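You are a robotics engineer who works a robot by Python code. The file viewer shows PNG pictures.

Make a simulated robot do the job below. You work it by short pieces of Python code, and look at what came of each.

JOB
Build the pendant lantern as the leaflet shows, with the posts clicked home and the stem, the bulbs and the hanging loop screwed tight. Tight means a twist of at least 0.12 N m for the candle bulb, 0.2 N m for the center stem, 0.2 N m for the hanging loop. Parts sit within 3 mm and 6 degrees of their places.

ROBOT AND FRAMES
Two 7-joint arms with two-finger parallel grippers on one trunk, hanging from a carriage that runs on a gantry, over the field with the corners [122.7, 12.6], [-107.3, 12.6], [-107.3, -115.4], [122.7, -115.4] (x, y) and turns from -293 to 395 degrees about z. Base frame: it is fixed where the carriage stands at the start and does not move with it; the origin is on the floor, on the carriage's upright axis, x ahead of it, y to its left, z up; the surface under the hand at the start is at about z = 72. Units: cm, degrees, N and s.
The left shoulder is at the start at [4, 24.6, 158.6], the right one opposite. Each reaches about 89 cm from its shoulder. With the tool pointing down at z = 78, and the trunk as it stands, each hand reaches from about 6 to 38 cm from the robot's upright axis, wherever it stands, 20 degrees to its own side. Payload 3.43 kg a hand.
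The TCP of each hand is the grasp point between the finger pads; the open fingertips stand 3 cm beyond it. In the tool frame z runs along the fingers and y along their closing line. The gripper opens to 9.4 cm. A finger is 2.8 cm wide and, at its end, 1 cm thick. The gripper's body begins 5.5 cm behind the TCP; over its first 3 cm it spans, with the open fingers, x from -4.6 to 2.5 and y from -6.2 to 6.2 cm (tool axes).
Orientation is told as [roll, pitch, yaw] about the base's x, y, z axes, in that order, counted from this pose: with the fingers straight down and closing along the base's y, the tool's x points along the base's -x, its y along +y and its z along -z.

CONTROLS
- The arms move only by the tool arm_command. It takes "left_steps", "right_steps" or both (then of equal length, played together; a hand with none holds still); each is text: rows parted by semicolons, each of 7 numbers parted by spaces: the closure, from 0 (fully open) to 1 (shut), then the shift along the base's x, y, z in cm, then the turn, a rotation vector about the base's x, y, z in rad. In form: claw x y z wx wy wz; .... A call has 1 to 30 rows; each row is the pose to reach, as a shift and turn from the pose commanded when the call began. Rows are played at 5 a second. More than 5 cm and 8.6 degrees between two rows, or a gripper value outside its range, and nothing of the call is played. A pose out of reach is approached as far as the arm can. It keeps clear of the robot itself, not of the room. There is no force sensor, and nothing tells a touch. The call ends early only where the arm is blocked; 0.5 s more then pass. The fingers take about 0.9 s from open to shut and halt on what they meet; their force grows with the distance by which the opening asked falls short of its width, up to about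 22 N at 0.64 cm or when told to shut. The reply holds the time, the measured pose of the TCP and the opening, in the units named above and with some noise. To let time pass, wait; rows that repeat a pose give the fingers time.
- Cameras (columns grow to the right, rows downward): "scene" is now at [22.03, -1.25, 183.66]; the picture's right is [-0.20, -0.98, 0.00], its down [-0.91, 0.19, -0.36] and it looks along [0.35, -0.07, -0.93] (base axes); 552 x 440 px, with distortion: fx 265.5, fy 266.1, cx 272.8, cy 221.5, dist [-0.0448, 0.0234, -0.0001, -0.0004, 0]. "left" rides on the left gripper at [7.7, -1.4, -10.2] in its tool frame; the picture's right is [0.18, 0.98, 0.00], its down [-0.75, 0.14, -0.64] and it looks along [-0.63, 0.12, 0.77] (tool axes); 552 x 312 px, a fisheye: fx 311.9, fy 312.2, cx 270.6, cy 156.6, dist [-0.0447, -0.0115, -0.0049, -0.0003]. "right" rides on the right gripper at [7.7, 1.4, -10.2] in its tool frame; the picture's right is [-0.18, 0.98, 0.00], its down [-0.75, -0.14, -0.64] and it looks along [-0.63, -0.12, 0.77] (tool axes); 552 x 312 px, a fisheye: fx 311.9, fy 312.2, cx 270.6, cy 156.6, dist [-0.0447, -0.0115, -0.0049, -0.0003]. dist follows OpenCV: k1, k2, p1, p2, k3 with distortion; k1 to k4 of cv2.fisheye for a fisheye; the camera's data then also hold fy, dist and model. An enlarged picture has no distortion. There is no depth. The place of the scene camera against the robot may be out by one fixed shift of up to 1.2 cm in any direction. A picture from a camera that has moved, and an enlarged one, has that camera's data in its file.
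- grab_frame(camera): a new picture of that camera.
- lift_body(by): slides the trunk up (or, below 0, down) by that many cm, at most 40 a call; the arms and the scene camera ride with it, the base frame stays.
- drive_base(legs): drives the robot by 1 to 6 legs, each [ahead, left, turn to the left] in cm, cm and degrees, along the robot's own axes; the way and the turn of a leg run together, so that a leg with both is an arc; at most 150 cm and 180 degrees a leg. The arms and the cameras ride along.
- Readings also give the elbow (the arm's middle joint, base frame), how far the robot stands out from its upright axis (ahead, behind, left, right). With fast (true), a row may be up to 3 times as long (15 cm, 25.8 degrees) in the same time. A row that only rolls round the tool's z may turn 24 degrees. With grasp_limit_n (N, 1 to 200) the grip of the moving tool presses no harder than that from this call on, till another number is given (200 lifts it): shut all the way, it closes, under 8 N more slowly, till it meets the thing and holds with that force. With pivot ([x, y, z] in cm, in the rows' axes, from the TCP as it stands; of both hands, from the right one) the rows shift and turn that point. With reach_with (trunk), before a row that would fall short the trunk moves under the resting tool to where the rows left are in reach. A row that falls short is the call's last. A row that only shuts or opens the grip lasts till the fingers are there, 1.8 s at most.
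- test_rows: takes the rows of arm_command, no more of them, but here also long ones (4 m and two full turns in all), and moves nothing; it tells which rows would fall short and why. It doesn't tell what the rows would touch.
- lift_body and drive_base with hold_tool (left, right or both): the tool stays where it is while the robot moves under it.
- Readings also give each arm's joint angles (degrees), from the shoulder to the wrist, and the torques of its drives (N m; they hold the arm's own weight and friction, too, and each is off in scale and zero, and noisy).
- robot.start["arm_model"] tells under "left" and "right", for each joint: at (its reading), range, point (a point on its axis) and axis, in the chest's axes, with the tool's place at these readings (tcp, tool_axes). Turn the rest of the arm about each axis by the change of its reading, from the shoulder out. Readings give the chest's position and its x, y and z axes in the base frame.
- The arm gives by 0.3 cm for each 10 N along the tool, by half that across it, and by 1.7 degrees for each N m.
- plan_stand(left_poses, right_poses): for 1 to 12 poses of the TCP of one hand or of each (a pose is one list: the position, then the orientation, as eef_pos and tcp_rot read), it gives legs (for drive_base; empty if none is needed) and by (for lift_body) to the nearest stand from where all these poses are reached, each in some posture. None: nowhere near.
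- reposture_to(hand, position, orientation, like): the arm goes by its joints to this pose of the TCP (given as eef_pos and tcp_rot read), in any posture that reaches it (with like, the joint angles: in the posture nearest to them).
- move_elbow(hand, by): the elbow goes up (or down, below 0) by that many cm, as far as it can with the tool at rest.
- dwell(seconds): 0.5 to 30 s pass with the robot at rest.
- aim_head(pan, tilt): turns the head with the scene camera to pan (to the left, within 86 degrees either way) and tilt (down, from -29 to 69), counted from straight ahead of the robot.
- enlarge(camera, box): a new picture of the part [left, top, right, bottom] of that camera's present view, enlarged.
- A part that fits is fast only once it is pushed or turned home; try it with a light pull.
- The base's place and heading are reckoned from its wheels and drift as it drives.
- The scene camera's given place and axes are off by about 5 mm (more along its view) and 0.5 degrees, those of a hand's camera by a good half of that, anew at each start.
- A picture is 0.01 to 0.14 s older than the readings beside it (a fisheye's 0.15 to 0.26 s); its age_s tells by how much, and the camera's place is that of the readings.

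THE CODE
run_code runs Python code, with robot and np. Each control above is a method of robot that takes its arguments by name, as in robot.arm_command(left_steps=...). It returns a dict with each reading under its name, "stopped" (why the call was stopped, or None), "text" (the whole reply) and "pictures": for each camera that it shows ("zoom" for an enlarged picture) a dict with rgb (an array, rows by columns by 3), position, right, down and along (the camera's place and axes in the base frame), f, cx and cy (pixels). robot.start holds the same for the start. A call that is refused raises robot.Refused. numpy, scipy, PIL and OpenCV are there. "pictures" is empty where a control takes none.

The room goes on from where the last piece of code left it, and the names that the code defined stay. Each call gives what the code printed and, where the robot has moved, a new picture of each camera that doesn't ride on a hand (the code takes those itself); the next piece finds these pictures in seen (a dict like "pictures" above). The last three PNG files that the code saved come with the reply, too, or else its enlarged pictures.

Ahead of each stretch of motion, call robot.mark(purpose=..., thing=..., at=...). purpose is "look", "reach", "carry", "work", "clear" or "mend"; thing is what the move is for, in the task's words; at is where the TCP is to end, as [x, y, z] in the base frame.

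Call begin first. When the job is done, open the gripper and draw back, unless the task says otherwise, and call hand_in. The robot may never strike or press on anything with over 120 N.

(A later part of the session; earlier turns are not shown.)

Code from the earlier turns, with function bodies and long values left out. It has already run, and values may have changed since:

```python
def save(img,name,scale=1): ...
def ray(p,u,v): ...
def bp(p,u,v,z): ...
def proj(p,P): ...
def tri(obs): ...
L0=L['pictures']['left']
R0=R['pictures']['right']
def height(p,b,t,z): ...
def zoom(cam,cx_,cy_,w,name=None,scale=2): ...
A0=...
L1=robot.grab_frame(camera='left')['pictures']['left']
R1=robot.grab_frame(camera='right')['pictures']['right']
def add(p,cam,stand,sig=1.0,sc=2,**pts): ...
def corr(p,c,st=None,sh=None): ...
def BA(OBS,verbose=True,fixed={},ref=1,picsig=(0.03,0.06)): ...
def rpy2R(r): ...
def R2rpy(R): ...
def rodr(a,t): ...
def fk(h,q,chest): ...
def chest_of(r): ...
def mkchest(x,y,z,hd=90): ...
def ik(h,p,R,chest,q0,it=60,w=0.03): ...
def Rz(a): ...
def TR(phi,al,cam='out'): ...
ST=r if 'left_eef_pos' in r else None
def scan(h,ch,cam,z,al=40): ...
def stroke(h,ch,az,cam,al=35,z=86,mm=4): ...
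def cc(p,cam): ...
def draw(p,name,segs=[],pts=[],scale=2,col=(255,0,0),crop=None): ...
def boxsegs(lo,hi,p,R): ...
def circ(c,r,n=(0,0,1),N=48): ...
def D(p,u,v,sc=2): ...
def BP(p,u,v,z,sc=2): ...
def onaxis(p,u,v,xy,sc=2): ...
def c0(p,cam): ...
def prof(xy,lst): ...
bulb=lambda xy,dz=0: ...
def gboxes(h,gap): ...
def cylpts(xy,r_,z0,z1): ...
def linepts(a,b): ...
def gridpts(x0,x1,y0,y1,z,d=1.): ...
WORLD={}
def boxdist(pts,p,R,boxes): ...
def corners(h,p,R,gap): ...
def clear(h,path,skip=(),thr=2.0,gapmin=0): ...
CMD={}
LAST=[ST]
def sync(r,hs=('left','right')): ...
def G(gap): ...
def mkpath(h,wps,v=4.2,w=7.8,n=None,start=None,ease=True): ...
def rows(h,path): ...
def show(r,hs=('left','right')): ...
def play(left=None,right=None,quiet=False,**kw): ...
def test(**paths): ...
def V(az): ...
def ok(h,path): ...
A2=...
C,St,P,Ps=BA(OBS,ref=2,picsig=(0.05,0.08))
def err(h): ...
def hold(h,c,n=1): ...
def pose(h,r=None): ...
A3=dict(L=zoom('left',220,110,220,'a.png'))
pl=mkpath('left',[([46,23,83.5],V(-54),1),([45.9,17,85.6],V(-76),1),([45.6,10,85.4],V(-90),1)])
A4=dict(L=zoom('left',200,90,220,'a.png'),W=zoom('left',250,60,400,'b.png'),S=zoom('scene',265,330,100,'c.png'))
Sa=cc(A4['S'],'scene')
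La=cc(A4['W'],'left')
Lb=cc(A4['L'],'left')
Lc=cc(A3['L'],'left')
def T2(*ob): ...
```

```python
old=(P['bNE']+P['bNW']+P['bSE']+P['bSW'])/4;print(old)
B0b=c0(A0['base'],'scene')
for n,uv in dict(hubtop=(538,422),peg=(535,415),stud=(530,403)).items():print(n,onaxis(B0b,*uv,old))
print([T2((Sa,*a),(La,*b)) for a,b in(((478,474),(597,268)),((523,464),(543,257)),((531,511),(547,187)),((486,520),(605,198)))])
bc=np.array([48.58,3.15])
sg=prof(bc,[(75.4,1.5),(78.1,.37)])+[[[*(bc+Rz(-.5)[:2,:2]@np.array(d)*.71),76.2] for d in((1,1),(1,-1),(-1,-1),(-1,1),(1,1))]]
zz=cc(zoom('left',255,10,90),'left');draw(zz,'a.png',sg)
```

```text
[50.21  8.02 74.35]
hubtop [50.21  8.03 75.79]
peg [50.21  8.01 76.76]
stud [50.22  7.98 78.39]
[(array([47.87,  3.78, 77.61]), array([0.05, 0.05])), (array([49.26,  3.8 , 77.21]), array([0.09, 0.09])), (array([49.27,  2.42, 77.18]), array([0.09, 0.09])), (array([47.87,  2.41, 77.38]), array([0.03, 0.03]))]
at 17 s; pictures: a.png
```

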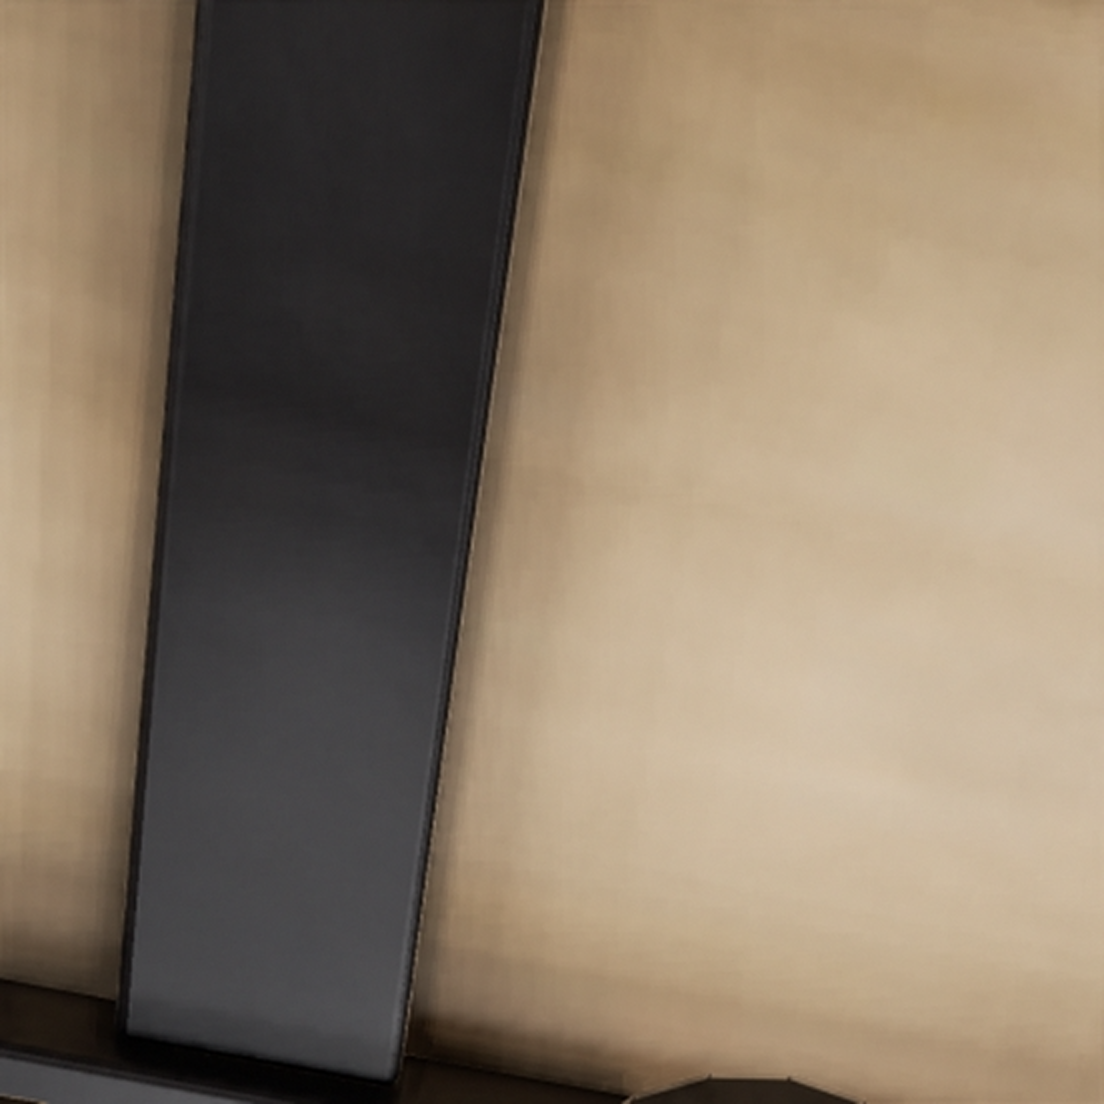

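```python
def about(h,src,dst,Rr=np.eye(3)):
    """commanded pose that takes the carried point src to dst, with the turn Rr"""
    p,R,c=CMD[h];return (np.array(dst)+Rr@(p-np.array(src)),Rr@R,c)
robot.mark(purpose='carry',thing='candle cluster',at=[42.8,3.3,81.7])
a=about('left',[51.27,9.965,80.75],[48.58,3.15,80.6],Rz(-1));b=(a[0]-[0,0,2.1],a[1],1)
pl=mkpath('left',[a],v=3)+[(a[0]-[0,0,.5],a[1],1),(a[0]-[0,0,1.5],a[1],1),b]
print(ok('left',pl));r=play(left=pl)
A5=dict(L=zoom('left',165,95,110,'a.png'),S=zoom('scene',265,335,70,'c.png'))
```

```text
every row is in reach
["left joints allow a turn about the tool's z of: [340.0, -80.0]"]
l t 18.7 pos [42.99, 3.24, 83.15] err [ 0.08 -0.04  0.  ] [-0.  -0.1 -0.3] gap 1.76 q [-21.9, 12.3, -36.0, 92.0, 8.4, -67.0, 29.2] tau [1.72, -1.81, -1.09, 7.94, -0.28, 0.07, 0.03]
at 19 s; pictures: scene, a.png, c.png
```

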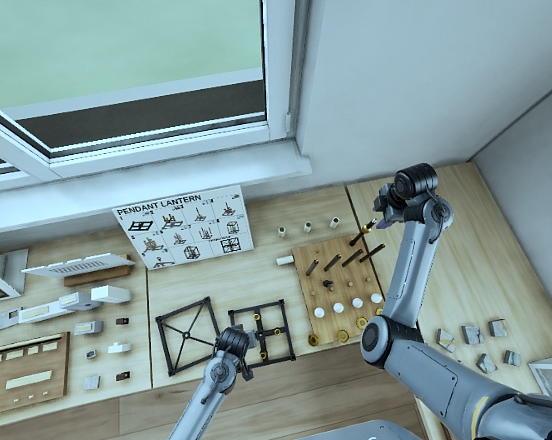

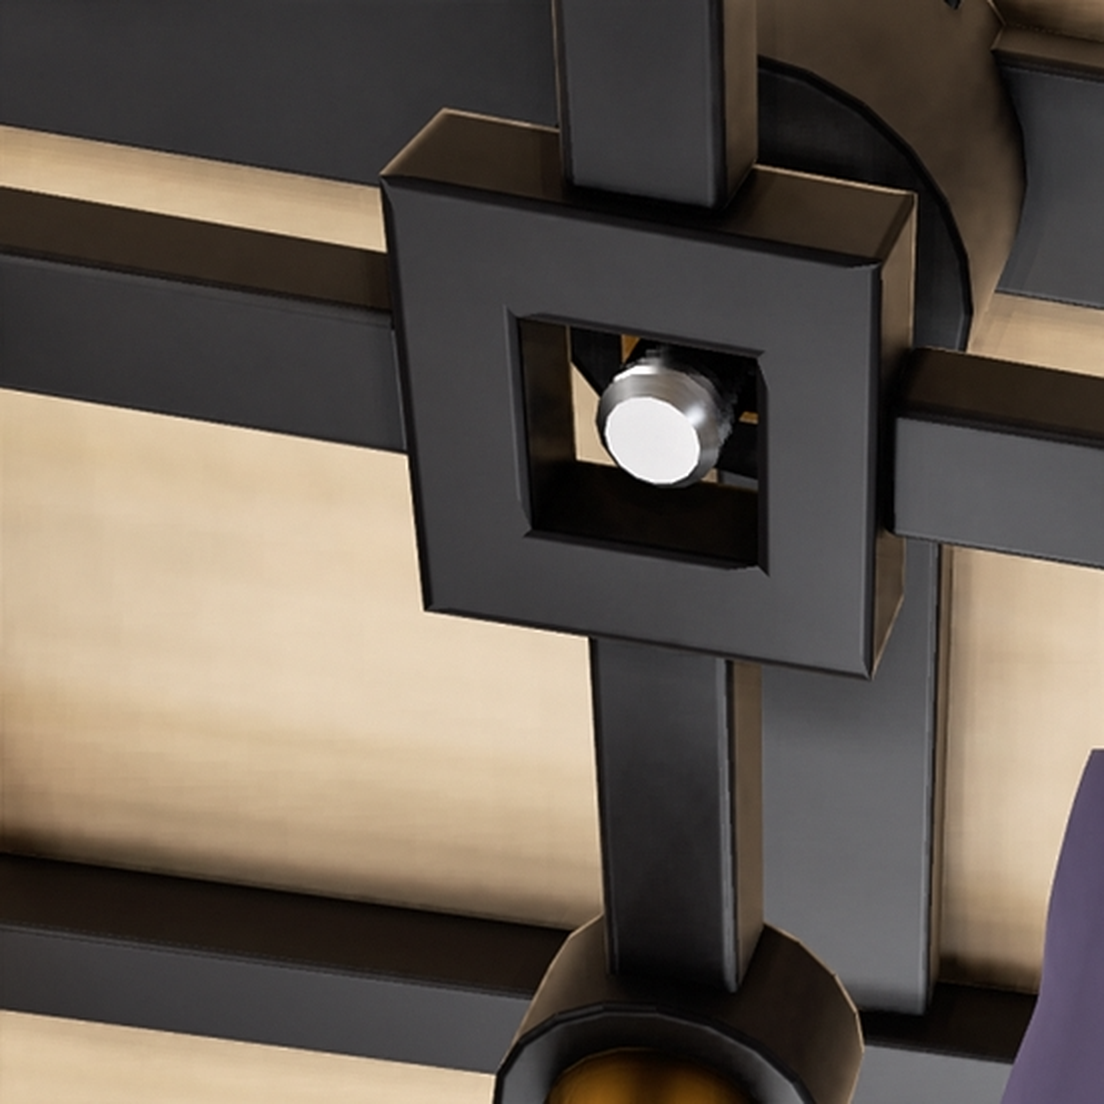

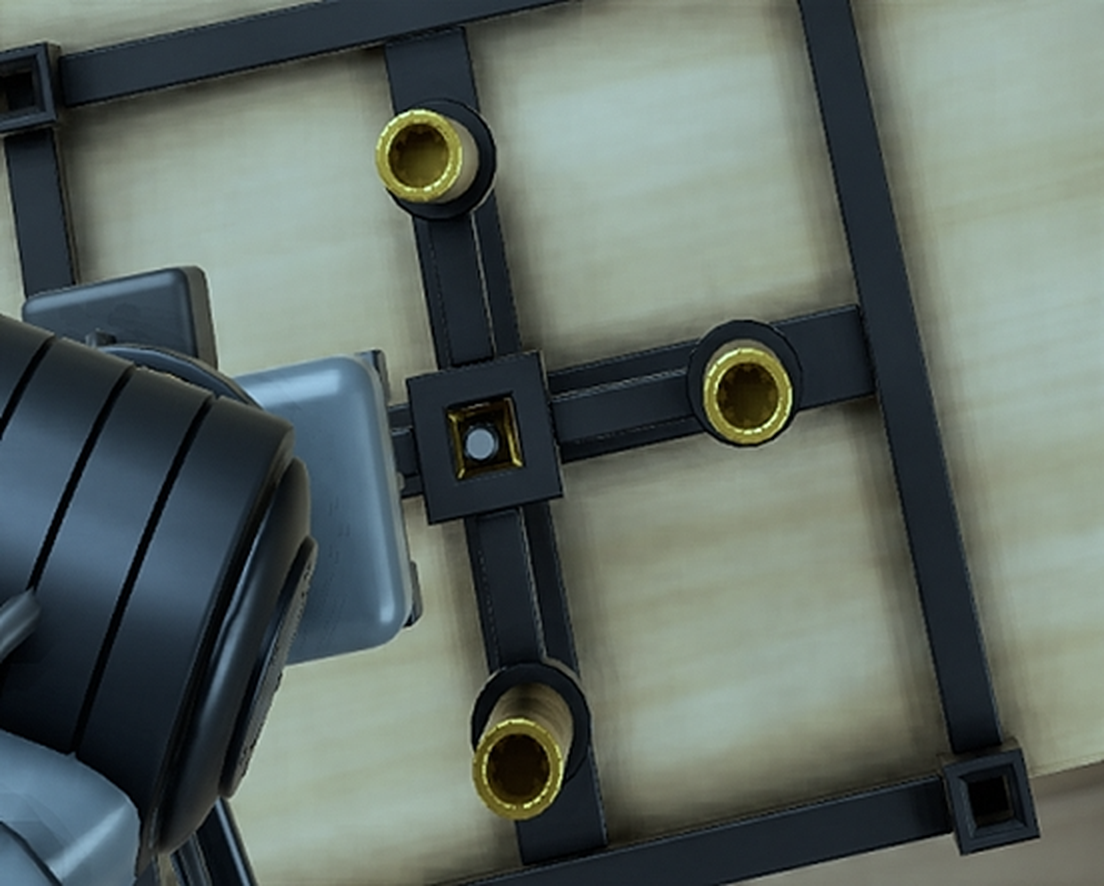

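```python
p,R,c=CMD['left'];R=Rz(.3)@R
pl=[(p+[-.06,-.08,-.3],R,1),(p+[-.06,-.08,-.9],R,1),(p+[-.06,-.08,-1.35],R,1),(p+[-.06,-.08,-1.6],R,1)]
r=play(left=pl)
A5=dict(L=zoom('left',165,95,110,'a.png'),S=zoom('scene',265,335,70,'c.png'))
```

```text
["left joints allow a turn about the tool's z of: [340.0, -70.0]"]
l t 20.0 pos [42.75, 3.15, 81.69] err [-0.1  -0.05  0.14] [-0.2 -0.2 -0.1] gap 1.75 q [-20.7, 12.2, -36.1, 88.7, 5.9, -64.9, 32.0] tau [1.88, -2.49, -0.96, 5.86, 0.12, 0.62, 0.08]
at 20 s; pictures: scene, a.png, c.png
```

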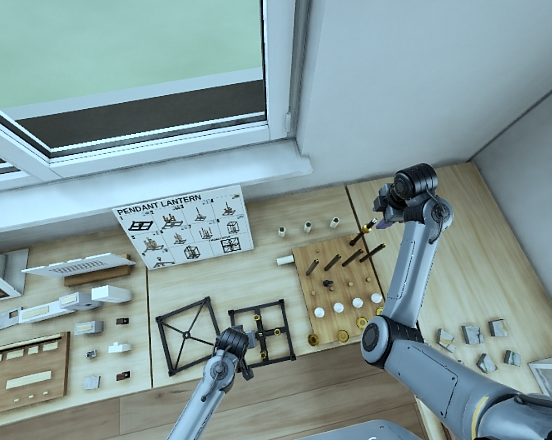

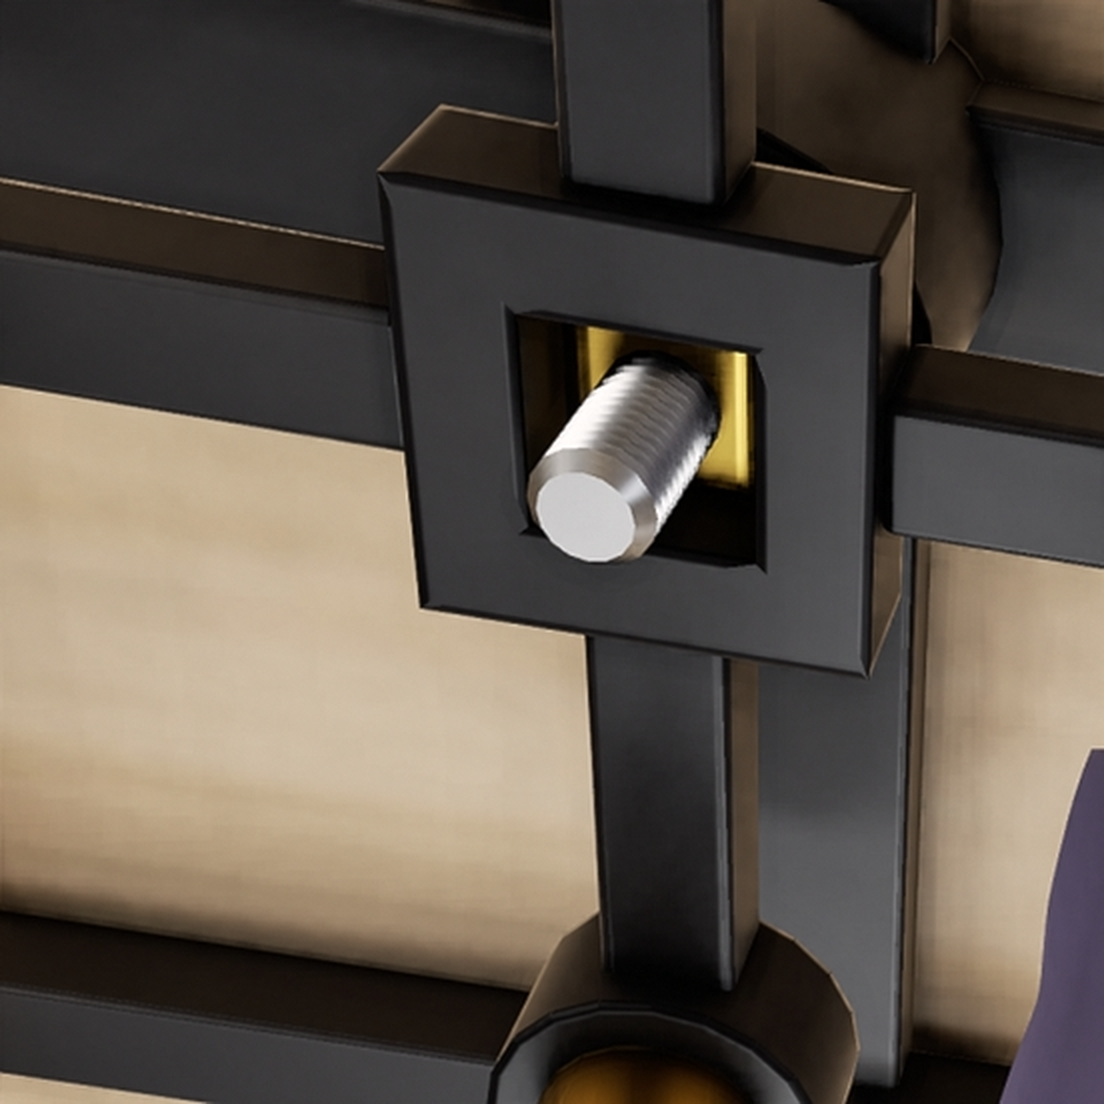

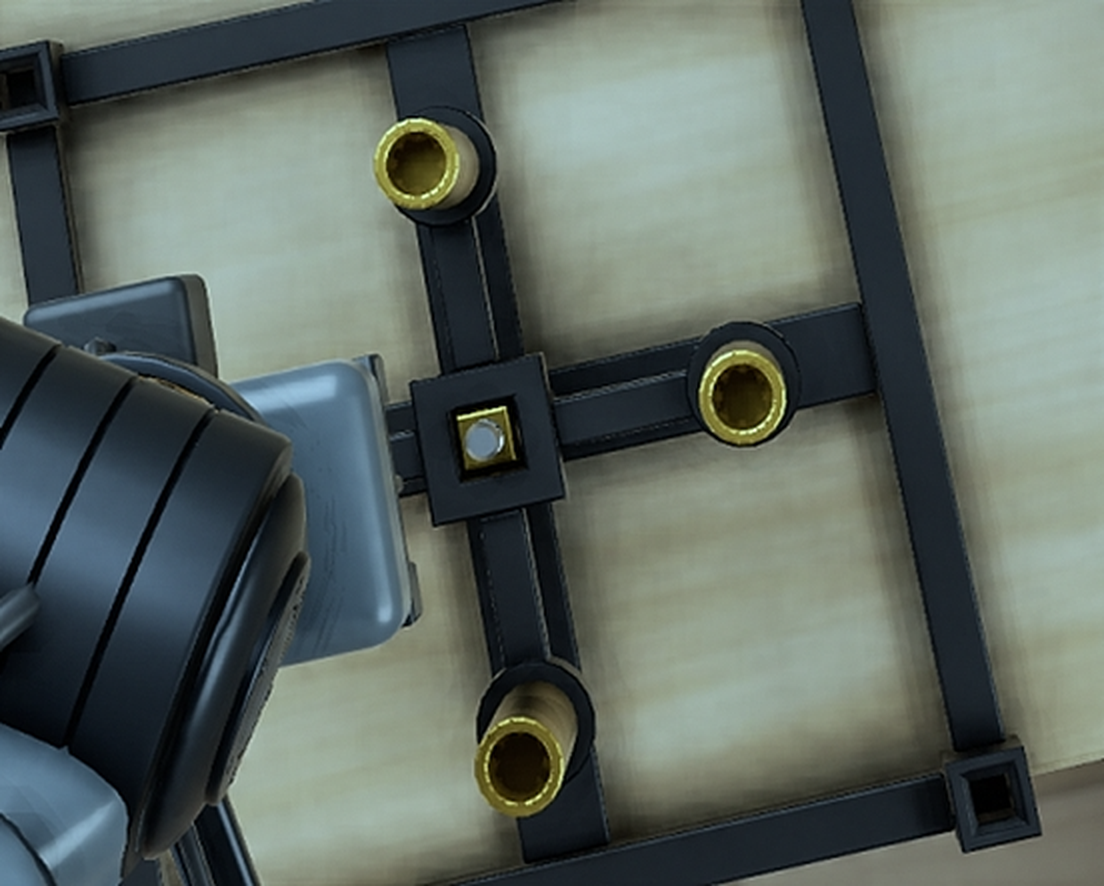

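```python
ZT=72.35
def setlantern(c,yaw=0,stem=False,bulbs=(),posts=()):
    global LC,LY
    LC=np.array(c[:2],float);LY=yaw;R2=Rz(yaw)[:2,:2]
    cs=[np.r_[LC+R2@np.array(d)*9.5,73.35] for d in((1,1),(-1,1),(-1,-1),(1,-1))]
    WORLD['base']=np.concatenate([linepts(cs[i],cs[i-1]) for i in range(4)]);WORLD['corners']=np.concatenate([cylpts(k,1.2,73.5,74.4) for k in cs])
    WORLD['cross']=np.concatenate([linepts((cs[i]+cs[i-1])/2-[0,0,.4],np.r_[LC,72.95]) for i in range(4)])
    WORLD['arms']=np.concatenate([linepts(np.r_[sock(a),76.9],np.r_[LC,76.9]) for a in(0,90,180,270)]+[cylpts(sock(a),1.3,75.8,76.9) for a in(0,90,180,270)])
    for n,a in zip('ENWS',(0,90,180,270)):
        WORLD['t'+n]=cylpts(sock(a),.9,77,83.55)
        if n in bulbs: WORLD['t'+n]=np.r_[cylpts(sock(a),1.3,77,83.55),cylpts(sock(a),1.7,84.5,87.5),cylpts(sock(a),.7,88,89.6)]
    if stem: WORLD['stem']=np.r_[cylpts(LC,.7,77,103.8),cylpts(LC,1.3,93.5,96.8)]
    for i in posts: WORLD['post%d'%i]=cylpts(cs[i],.8,74,98.5)
def sock(a): return LC+5.8*np.array([np.cos(np.radians(a+LY)),np.sin(np.radians(a+LY))])
for k in('cNE','cNW','cSE','cSW'):WORLD.pop(k,None)
setlantern([48.58,3.15],-.5)
def campos(h,p,R): return p+R@np.array([7.7,1.4 if h=='right' else -1.4,-10.2])
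def vis(h,p,R,gap,X,skip=()):
    o=campos(h,p,R);pts=np.linspace(o,X,60)[3:-3];bx={k:v for k,v in gboxes(h,gap).items() if k not in('cam','stalk')}
    d=boxdist(pts,p,R,bx);al=R@np.array([-.63,.12 if h=='left' else -.12,.77]);w=(X-o)/np.linalg.norm(X-o)
    dw=min((np.linalg.norm(WORLD[n][:,None]-pts[None],axis=2).min().round(2),n) for n in('tE','tN','tW','tS') if n not in skip)
    return round(d[0],2),d[1],round(np.degrees(np.arccos(al@w))),dw
def tipz(al,z): return z+3*np.cos(np.radians(al))+1.4*np.sin(np.radians(al))
ch=chest_of(LAST[0])
for al in(0,15,25,35):
    R=TR(-90.5,al);p=np.array([39.04,-1.6-3*np.sin(np.radians(al)),tipz(al,ZT+.15)])
    q,e,m,pts=ik('left',p,R,ch,LAST[0]['left_joint angles'],w=.01)
    print(al,p,vis('left',p,R,1.15,np.r_[LC,78.6]),clear('left',[(p,R,G(3.5))],thr=1.5),q.round(),round(e,2))
```

```text
0 [39.04 -1.6  75.5 ] (np.float64(0.14), 'body', 41, (np.float64(2.27), 'tS')) {'tW': (0.37, 'mot', 0), 'table': (0.15, '', 0)} [-23.  13. -34.  78.   5. -52.  32.] 0.0
15 [39.04 -2.38 75.76] (np.float64(-0.05), 'body', 37, (np.float64(1.8), 'tS')) {'table': (0.15, '', 0)} [-26.  16. -43.  78.  21. -35.  30.] 0.0
25 [39.04 -2.87 75.81] (np.float64(-0.17), 'body', 35, (np.float64(1.62), 'tS')) {'table': (0.15, '', 0)} [-28.  15. -46.  74.  30. -22.  28.] 0.0
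35 [39.04 -3.32 75.76] (np.float64(-0.19), 'body', 32, (np.float64(1.5), 'tS')) {'corners': (1.37, 'f1', 0), 'table': (0.15, '', 0)} [-29.  12. -47.  67.  36.  -8.  28.] 0.0
at 20 s; pictures: none, as the robot has not moved
```

```python
Rn=cc(zoom('right',280,130,300),'right');print(proj(Rn,P['stem'])*2+.5)
Rh=TR(-90.5,30)
robot.mark(purpose='clear',thing='candle cluster',at=[39,-6.3,81.5])
p,R,c=CMD['left']
play(left=[(p+[0,0,.1],R,G(3.8))],quiet=True)
pl=mkpath('left',[([42.4,-1,82.8],TR(-90.5,8),G(3.8)),([39.04,-6.3,81.6],Rh,G(3.5))],v=3.5)
pr=mkpath('right',[([90.30,28.40,102],V(-10),G(4)),([90.30,28.40,97.3],V(-10),G(3.2))],n=len(pl))
print(clear('left',pl),clear('right',pr,thr=1.2));test(left=pl,right=pr)
robot.mark(purpose='reach',thing='center stem',at=[90.3,28.4,97.3])
r=play(left=pl,right=pr)
A6=dict(R=zoom('right',290,130,200,'a.png'),L=zoom('left',200,130,300,'b.png'))
Ra=cc(A6['R'],'right');draw(Ra,'a.png',prof(P['stem'],[(98.65,.7),(93.35,1.3),(75.66,1.05)]))
```

```text
[498.93 443.42]
["left joints allow a turn about the tool's z of: [340.0, -70.0]"]
{'tW': (0.98, 'f1', 0), 'tS': (1.73, 'f2', 1)} {'stem': (0.55, 't1', 5)}
every row is in reach
["left joints allow a turn about the tool's z of: [260.0, -180.0]", "right joints allow a turn about the tool's z of: [340.0, -140.0]"]
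l t 22.9 pos [39.15, -6.28, 81.58] err [ 0.11  0.02 -0.02] [ 0.2  -0.09 -0.05] gap 3.48 q [-29.3, 24.4, -61.1, 85.6, 45.7, -24.4, 31.3] tau [-7.44, 0.59, -2.17, 4.56, 0.52, 0.39, 0.11]
r t 22.9 pos [90.27, 28.52, 97.39] err [-0.03  0.12  0.09] [-0.25 -0.26  0.2 ] gap 3.63 q [7.9, 1.7, 24.6, 84.4, -40.5, -93.2, -64.7] tau [7.65, 3.48, 0.52, 9.54, 0.11, -0.14, -0.04]
at 23 s; pictures: scene, b.png, a.png
```

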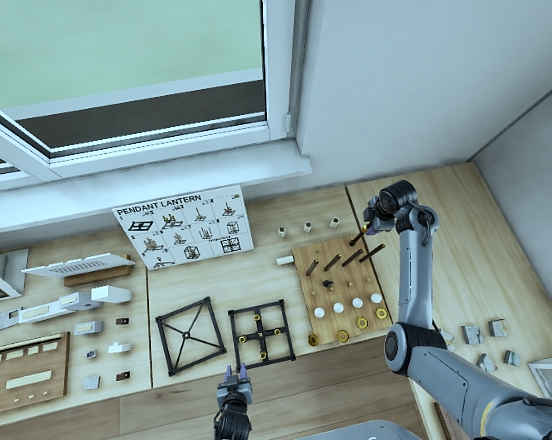

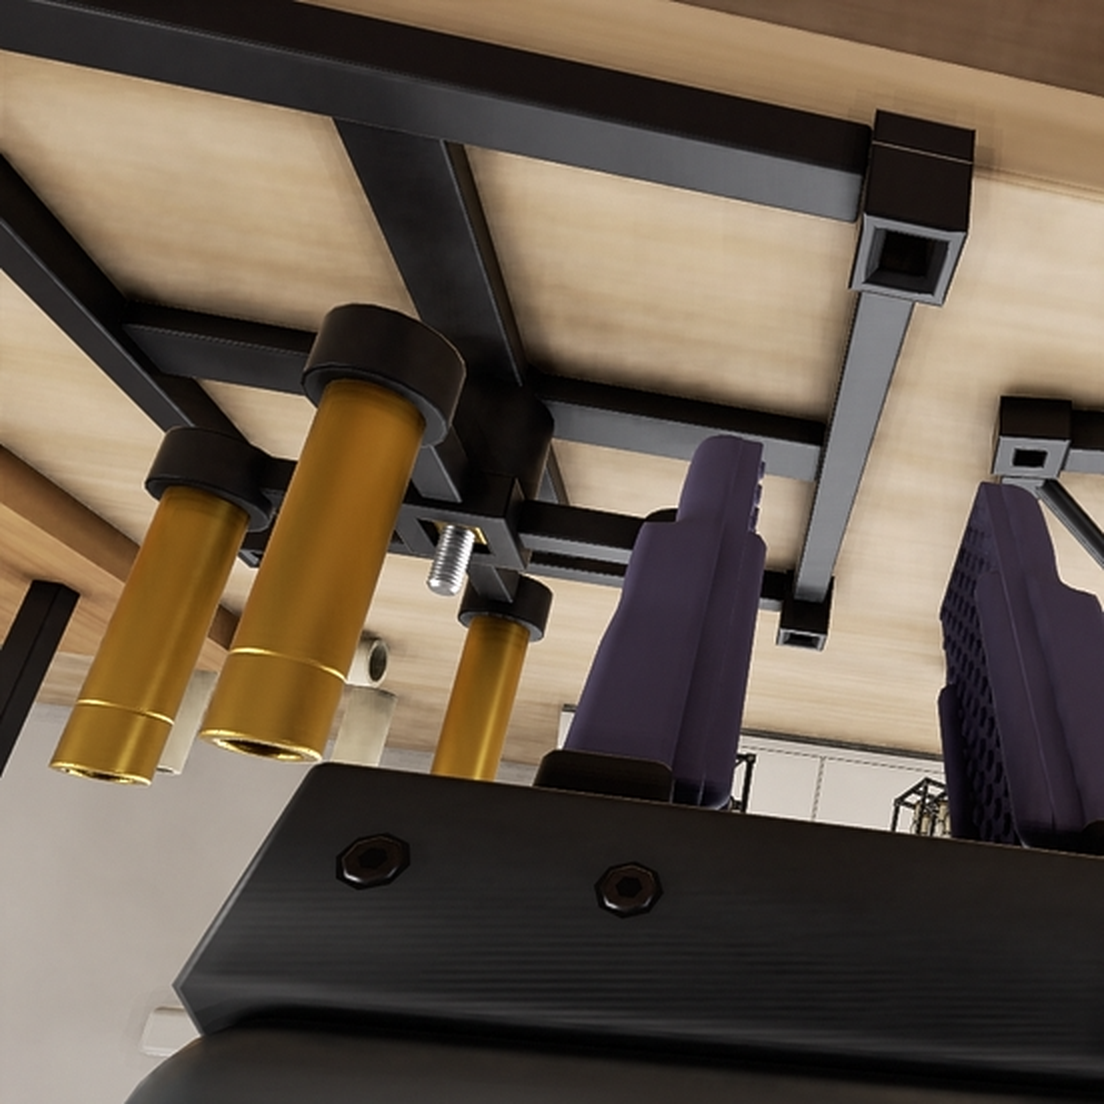

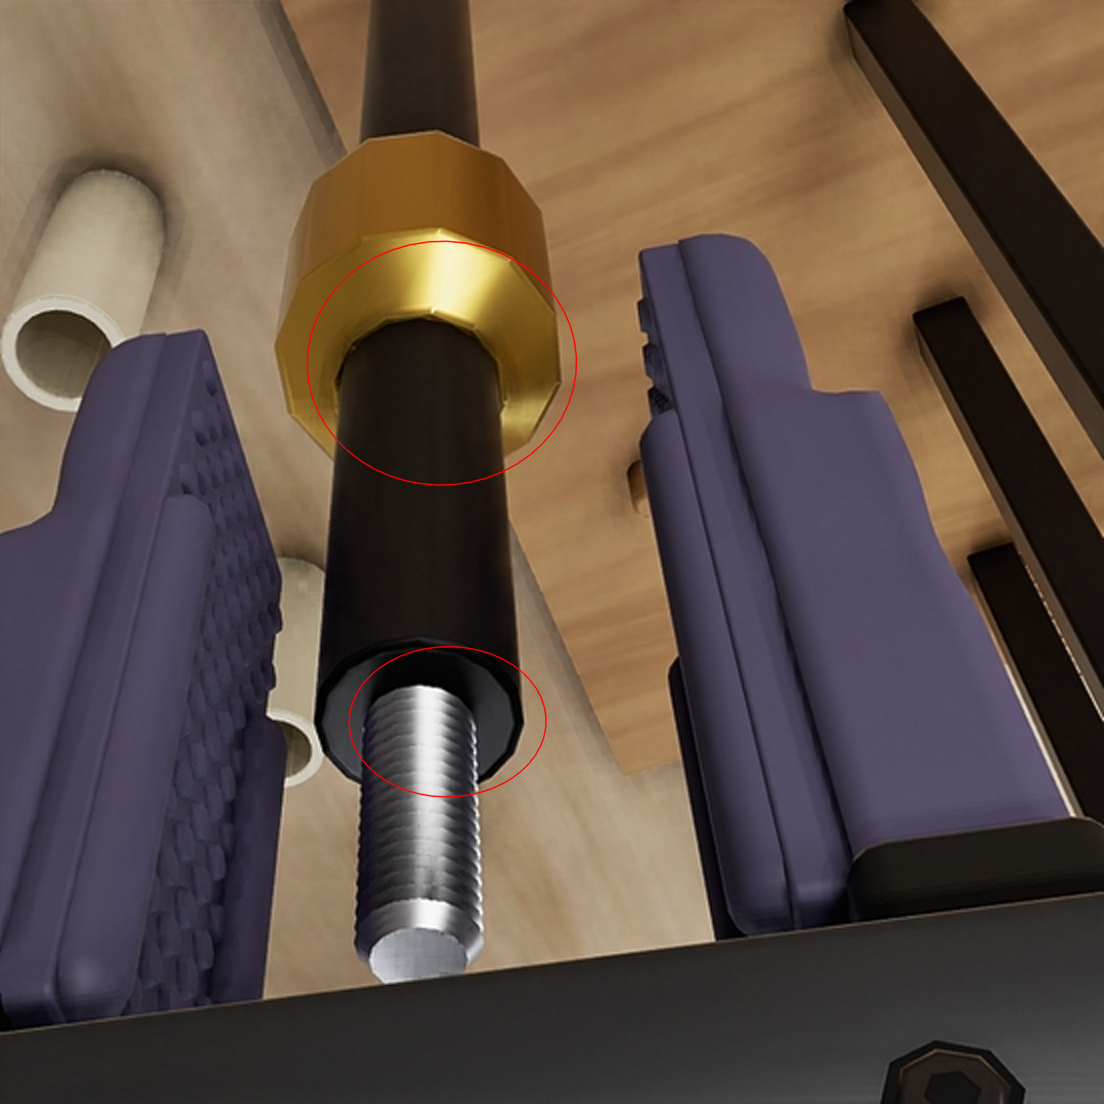

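```python
NOM={'left':dict(position=np.array([7.7,-1.4,-10.2])),'right':dict(position=np.array([7.7,1.4,-10.2]))}
def toolcam(p,h,r):
    P_,R_=pose(h,r);return dict(position=R_.T@(p['position']-P_),right=R_.T@p['right'],down=R_.T@p['down'],along=R_.T@p['along'])
for h,lst in(('right',[(R0,robot.start),(R1,ST),(A6['R'],LAST[0])]),('left',[(L0,robot.start),(L1,ST),(A6['L'],LAST[0])])):
    t=[toolcam(p,h,r_) for p,r_ in lst];print(h,[np.round(x['position'],3).tolist() for x in t],[np.round(x['along'],4).tolist() for x in t])
    NOM[h]={k:np.mean([x[k] for x in t],0) for k in t[0]}
def intool(p,h):
    q=dict(p);q.update(NOM[h]);return corr(q,C[h])
def placed(p,h,P_,R_):
    q=intool(p,h);q['position']=P_+R_@q['position']
    for k in('right','down','along'):q[k]=R_@q[k]
    return q
Rt=intool(A6['R'],'right')
def onplane(p,u,v,n,d,sc=2):
    w=D(p,u,v,sc);o=p['position'];n=np.array(n,float);return o+w*(d-o@n)/(w@n)
for gap in(3.2,3.63):
  print(gap,[onplane(Rt,*uv,[0,1,0],-gap/2) for uv in((205,331),(281,575))],[onplane(Rt,*uv,[0,0,1],3) for uv in((205,331),(281,575),(640,251))])
for uv,z in(((419,716),-1.35),((419,349),3.95),((419,958),-3.38)):print(onplane(Rt,*uv,[0,0,1],z))
Rt2=intool(A2['R'],'right');print([onplane(Rt2,*uv,[0,0,1],3) for uv in((336,431),(386,578),(668,370))])
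print(onplane(Rt2,493,444,[0,0,1],105.43-100.68),onplane(Rt2,495,389,[0,0,1],105.43-98.65))
```

```text
right [[7.505, 1.373, -10.017], [7.769, 1.286, -10.09], [7.723, 1.491, -10.155]] [[-0.6324, -0.1159, 0.7659], [-0.6305, -0.1175, 0.7672], [-0.6317, -0.1183, 0.7662]]
left [[7.67, -1.5, -10.15], [7.825, -1.399, -10.051], [7.841, -1.572, -10.196]] [[-0.6297, 0.1191, 0.7676], [-0.6294, 0.1194, 0.7679], [-0.6309, 0.1174, 0.7669]]
3.2 [array([ 1.78, -1.6 ,  1.99]), array([-0.67, -1.6 ,  2.01])] [array([ 1.31, -1.85,  3.  ]), array([-1.34, -1.84,  3.  ]), array([1.33, 1.97, 3.  ])]
3.63 [array([ 1.37, -1.82,  2.86]), array([-1.27, -1.82,  2.88])] [array([ 1.31, -1.85,  3.  ]), array([-1.34, -1.84,  3.  ]), array([1.33, 1.97, 3.  ])]
[ 0.24 -0.13 -1.35]
[ 0.3  -0.15  3.95]
[ 0.05 -0.16 -3.38]
[array([ 1.31, -2.31,  3.  ]), array([-1.3, -2.3,  3. ]), array([1.33, 2.42, 3.  ])]
[-0.21 -0.35  4.75] [-0.19 -0.33  6.78]
at 23 s; pictures: none, as the robot has not moved
```

```python
print(cc(A2['R'],'right')['position'],Rn['position'],Ra['position'],np.round(cc(A2['R'],'right')['along'],4).tolist(),np.round(Rn['along'],4).tolist())
print(CMD['right'][0],LAST[0]['right_eef_pos'])
for n in(A2['R'],):pass
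# radius based depth: same rod-top circle in both pictures
def circle_fit(p,pts,z,sc=2):
    X=np.array([onplane(p,u,v,[0,0,1],z,sc) for u,v in pts])[:,:2];A=np.c_[2*X,np.ones(len(X))];s=np.linalg.lstsq(A,(X**2).sum(1),rcond=None)[0]
    return s[:2],np.sqrt(s[2]+s[:2]@s[:2])
c1=[(282,318),(311,269),(363,236),(441,229),(514,252),(555,317),(560,381),(531,438),(275,351),(289,413)]
c1=[(275,351),(299,282),(363,236),(441,229),(514,252),(555,317),(560,381),(531,438),(289,413)]
for z in(3.7,3.95,4.2,4.45): print(z,circle_fit(Rt,c1,z))
c2=[(316,722),(333,672),(383,644),(447,639),(503,668),(523,718),(512,757),(328,756)]
for z in(-1.6,-1.35,-1.1,-.85): print(z,circle_fit(Rt,c2,z))
```

```text
[ 97.46  25.53 115.35] [ 97.48  25.62 115.43] [ 97.22  25.93 107.3 ] [-0.602, 0.2205, -0.7675] [-0.6009, 0.2204, -0.7683]
[90.3 28.4 97.3] [90.27, 28.52, 97.39]
3.7 (array([ 0.29, -0.15]), np.float64(1.346429975061106))
3.95 (array([ 0.16, -0.17]), np.float64(1.3713620412869925))
4.2 (array([ 0.03, -0.2 ]), np.float64(1.3962941075128785))
4.45 (array([-0.1 , -0.23]), np.float64(1.421226173738765))
-1.6 (array([ 0.41, -0.09]), np.float64(0.7075793482277908))
-1.35 (array([ 0.2 , -0.13]), np.float64(0.7291492939160592))
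-1.1 (array([-0.01, -0.18]), np.float64(0.7507192396043277))
-0.85 (array([-0.22, -0.22]), np.float64(0.7722891852925963))
at 23 s; pictures: none, as the robot has not moved
```

```python
p,R,c=CMD['right'];p=p+R@np.array([0.05,-0.17,0])
r=play(right=[(p,R,c),(p,R,1)])
A7=dict(R=zoom('right',290,130,200,'a.png'))
robot.mark(purpose='carry',thing='center stem',at=[48.6,3.15,103])
WORLD.pop('stem')
pr=mkpath('right',[(p+[0,0,3],R,1),([86,29,103.5],V(0),1),([70,28.5,104],V(35),1),([61,21,104],V(65),1),([55,10,103.6],V(95),1),([48.58,3.15,103],V(110),1)],v=3.6)
print(len(pr),clear('right',pr),ok('right',pr))
q=LAST[0]['right_joint angles']
for p_,R_,c in pr:
    q,e,m,pts=ik('right',p_,R_,ch,q,w=0.0,it=15)
    dd=min((np.linalg.norm(W_[W_[:,2]>p_[2]-23.6][:,:2]-p_[:2],axis=1).min().round(1),n) for n,W_ in WORLD.items() if (W_[:,2]>p_[2]-23.6).any())
    print(p_,q.round(),dd)
```

```text
["right joints allow a turn about the tool's z of: [340.0, -150.0]"]
r t 23.6 pos [90.27, 28.66, 97.39] err [-0.11  0.1   0.09] [-0.15  0.33  0.3 ] gap 1.47 q [8.3, 1.4, 25.3, 84.0, -40.7, -93.1, -65.2] tau [8.14, 3.15, 0.68, 9.0, 0.07, -0.18, -0.13]
19 {} every row is in reach
[90.38 28.56 99.04] [  9.  -0.  27.  87. -42. -96. -66.] (np.float64(7.1), 'p4')
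[ 89.2   28.73 102.06] [  10.   -4.   29.   92.  -43. -102.  -71.] (np.float64(7.5), 'p4')
[ 86.1   29.   103.49] [  10.   -6.   26.   95.  -42. -105.  -74.] (np.float64(7.7), 'p3')
[ 82.78  28.98 103.7 ] [   8.   -7.   21.   97.  -40. -105.  -79.] (np.float64(7.7), 'p3')
[ 79.32  28.91 103.84] [   7.   -8.   16.   98.  -38. -105.  -83.] (np.float64(7.9), 'p2')
[ 75.85  28.81 103.94] [   6.   -8.   10.   98.  -36. -105.  -86.] (np.float64(7.6), 'p2')
[ 72.42  28.65 103.99] [   5.   -8.    5.   98.  -35. -105.  -90.] (np.float64(7.8), 'p1')
[ 69.48  28.43 104.  ] [   5.   -8.    0.   98.  -33. -105.  -94.] (np.float64(7.2), 'p1')
[ 66.93  27.33 104.  ] [   3.   -8.   -4.   99.  -32. -105.  -99.] (np.float64(6.8), 'p1')
[ 64.6   25.31 104.  ] [   1.   -8.   -8.  101.  -31. -105. -103.] (np.float64(6.5), 'p1')
[ 62.51  22.89 104.  ] [  -2.   -7.  -12.  104.  -31. -105. -108.] (np.float64(7.2), 'p1')
[ 60.64  20.53 104.  ] [  -5.   -7.  -16.  107.  -30. -106. -112.] (np.float64(8.6), 'p1')
[ 59.1   17.95 103.95] [  -8.   -5.  -20.  109.  -30. -105. -116.] (np.float64(10.5), 'p1')
[ 57.75  15.08 103.85] [ -11.   -3.  -25.  112.  -30. -105. -120.] (np.float64(10.1), 'tN')
[ 56.32  12.16 103.71] [ -13.   -1.  -29.  114.  -29. -105. -122.] (np.float64(7.5), 'tN')
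[ 54.56   9.4  103.57] [ -14.    1.  -35.  115.  -29. -104. -124.] (np.float64(5.0), 'tN')
[ 52.32   6.76 103.37] [ -14.    3.  -41.  114.  -29. -104. -123.] (np.float64(3.3), 'tE')
[ 49.86   4.32 103.13] [ -12.    4.  -47.  113.  -29. -104. -123.] (np.float64(3.8), 'tE')
[ 48.58   3.15 103.  ] [ -11.    4.  -51.  112.  -28. -104. -123.] (np.float64(4.9), 'tE')
at 24 s; pictures: scene, a.png
```

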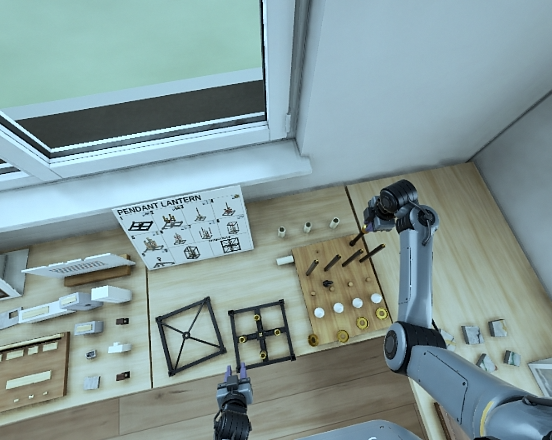

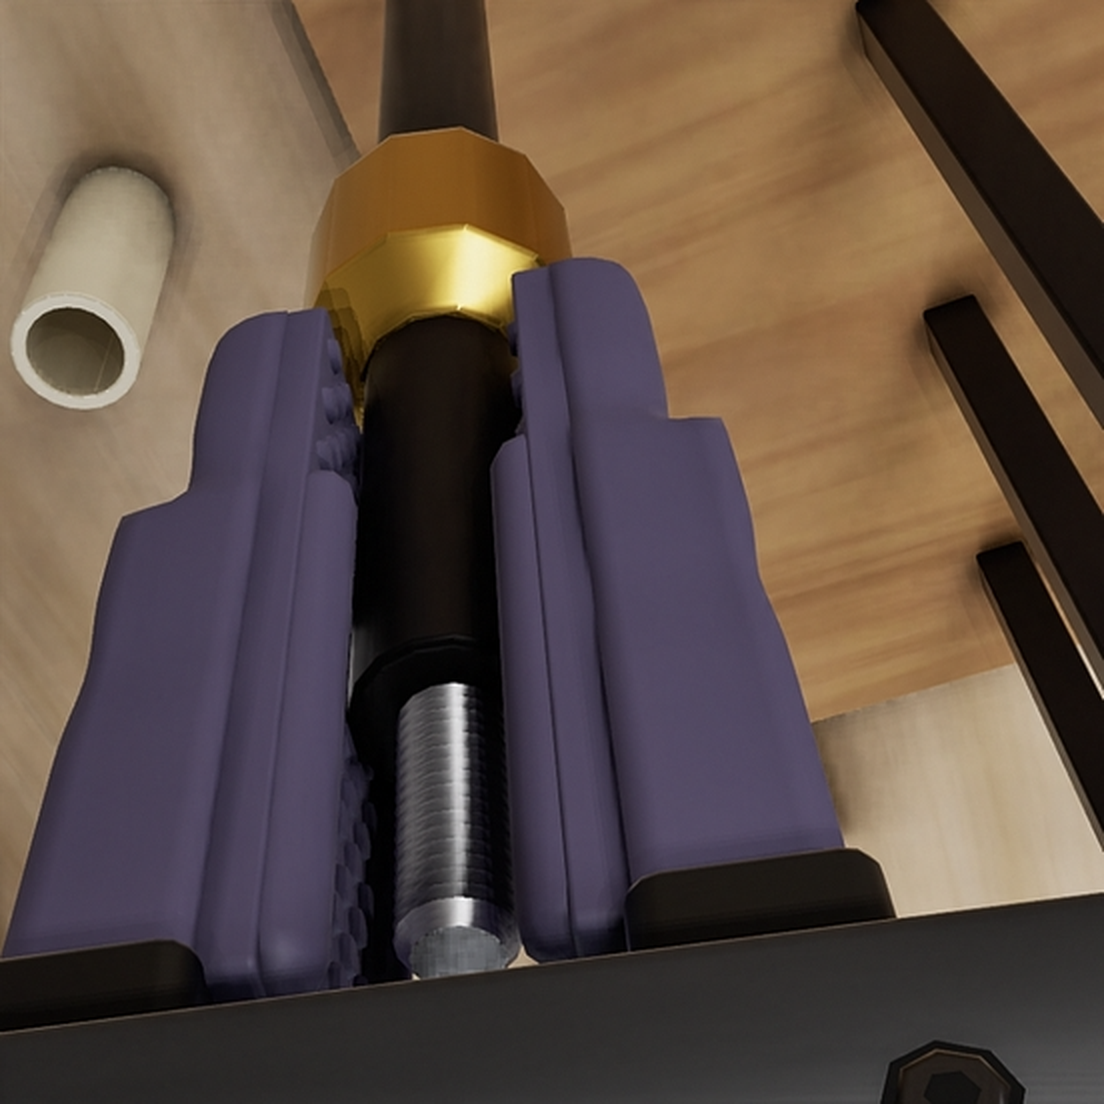

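```python
p,R,c=CMD['right']
pr=mkpath('right',[(p+[0,0,3.2],R,1),([86,29,103.5],V(0),1),([70,28.5,104],V(45),1),([61,21,104],V(80),1),([55,10,103.6],V(115),1),([48.58,3.15,103],V(135),1)],v=3.6)
t=ok('right',pr);print(t)
if 'short' not in t:
    r=play(right=pr)
    A8=dict(R=zoom('right',300,25,90,'a.png'),L=zoom('left',165,140,110,'b.png'),S=zoom('scene',265,335,110,'c.png'))
```

```text
every row is in reach
["right joints allow a turn about the tool's z of: [130.0, -40.0]"]
r t 29.2 pos [48.2, 3.15, 102.97] err [-0.38 -0.   -0.03] [-0.21 -0.21  0.2 ] gap 1.47 q [-12.7, 0.3, -47.0, 110.4, -38.1, -104.8, -142.3] tau [1.26, -5.19, -0.53, 10.36, 0.1, 0.03, -0.04]
at 29 s; pictures: scene, a.png, b.png, c.png
```

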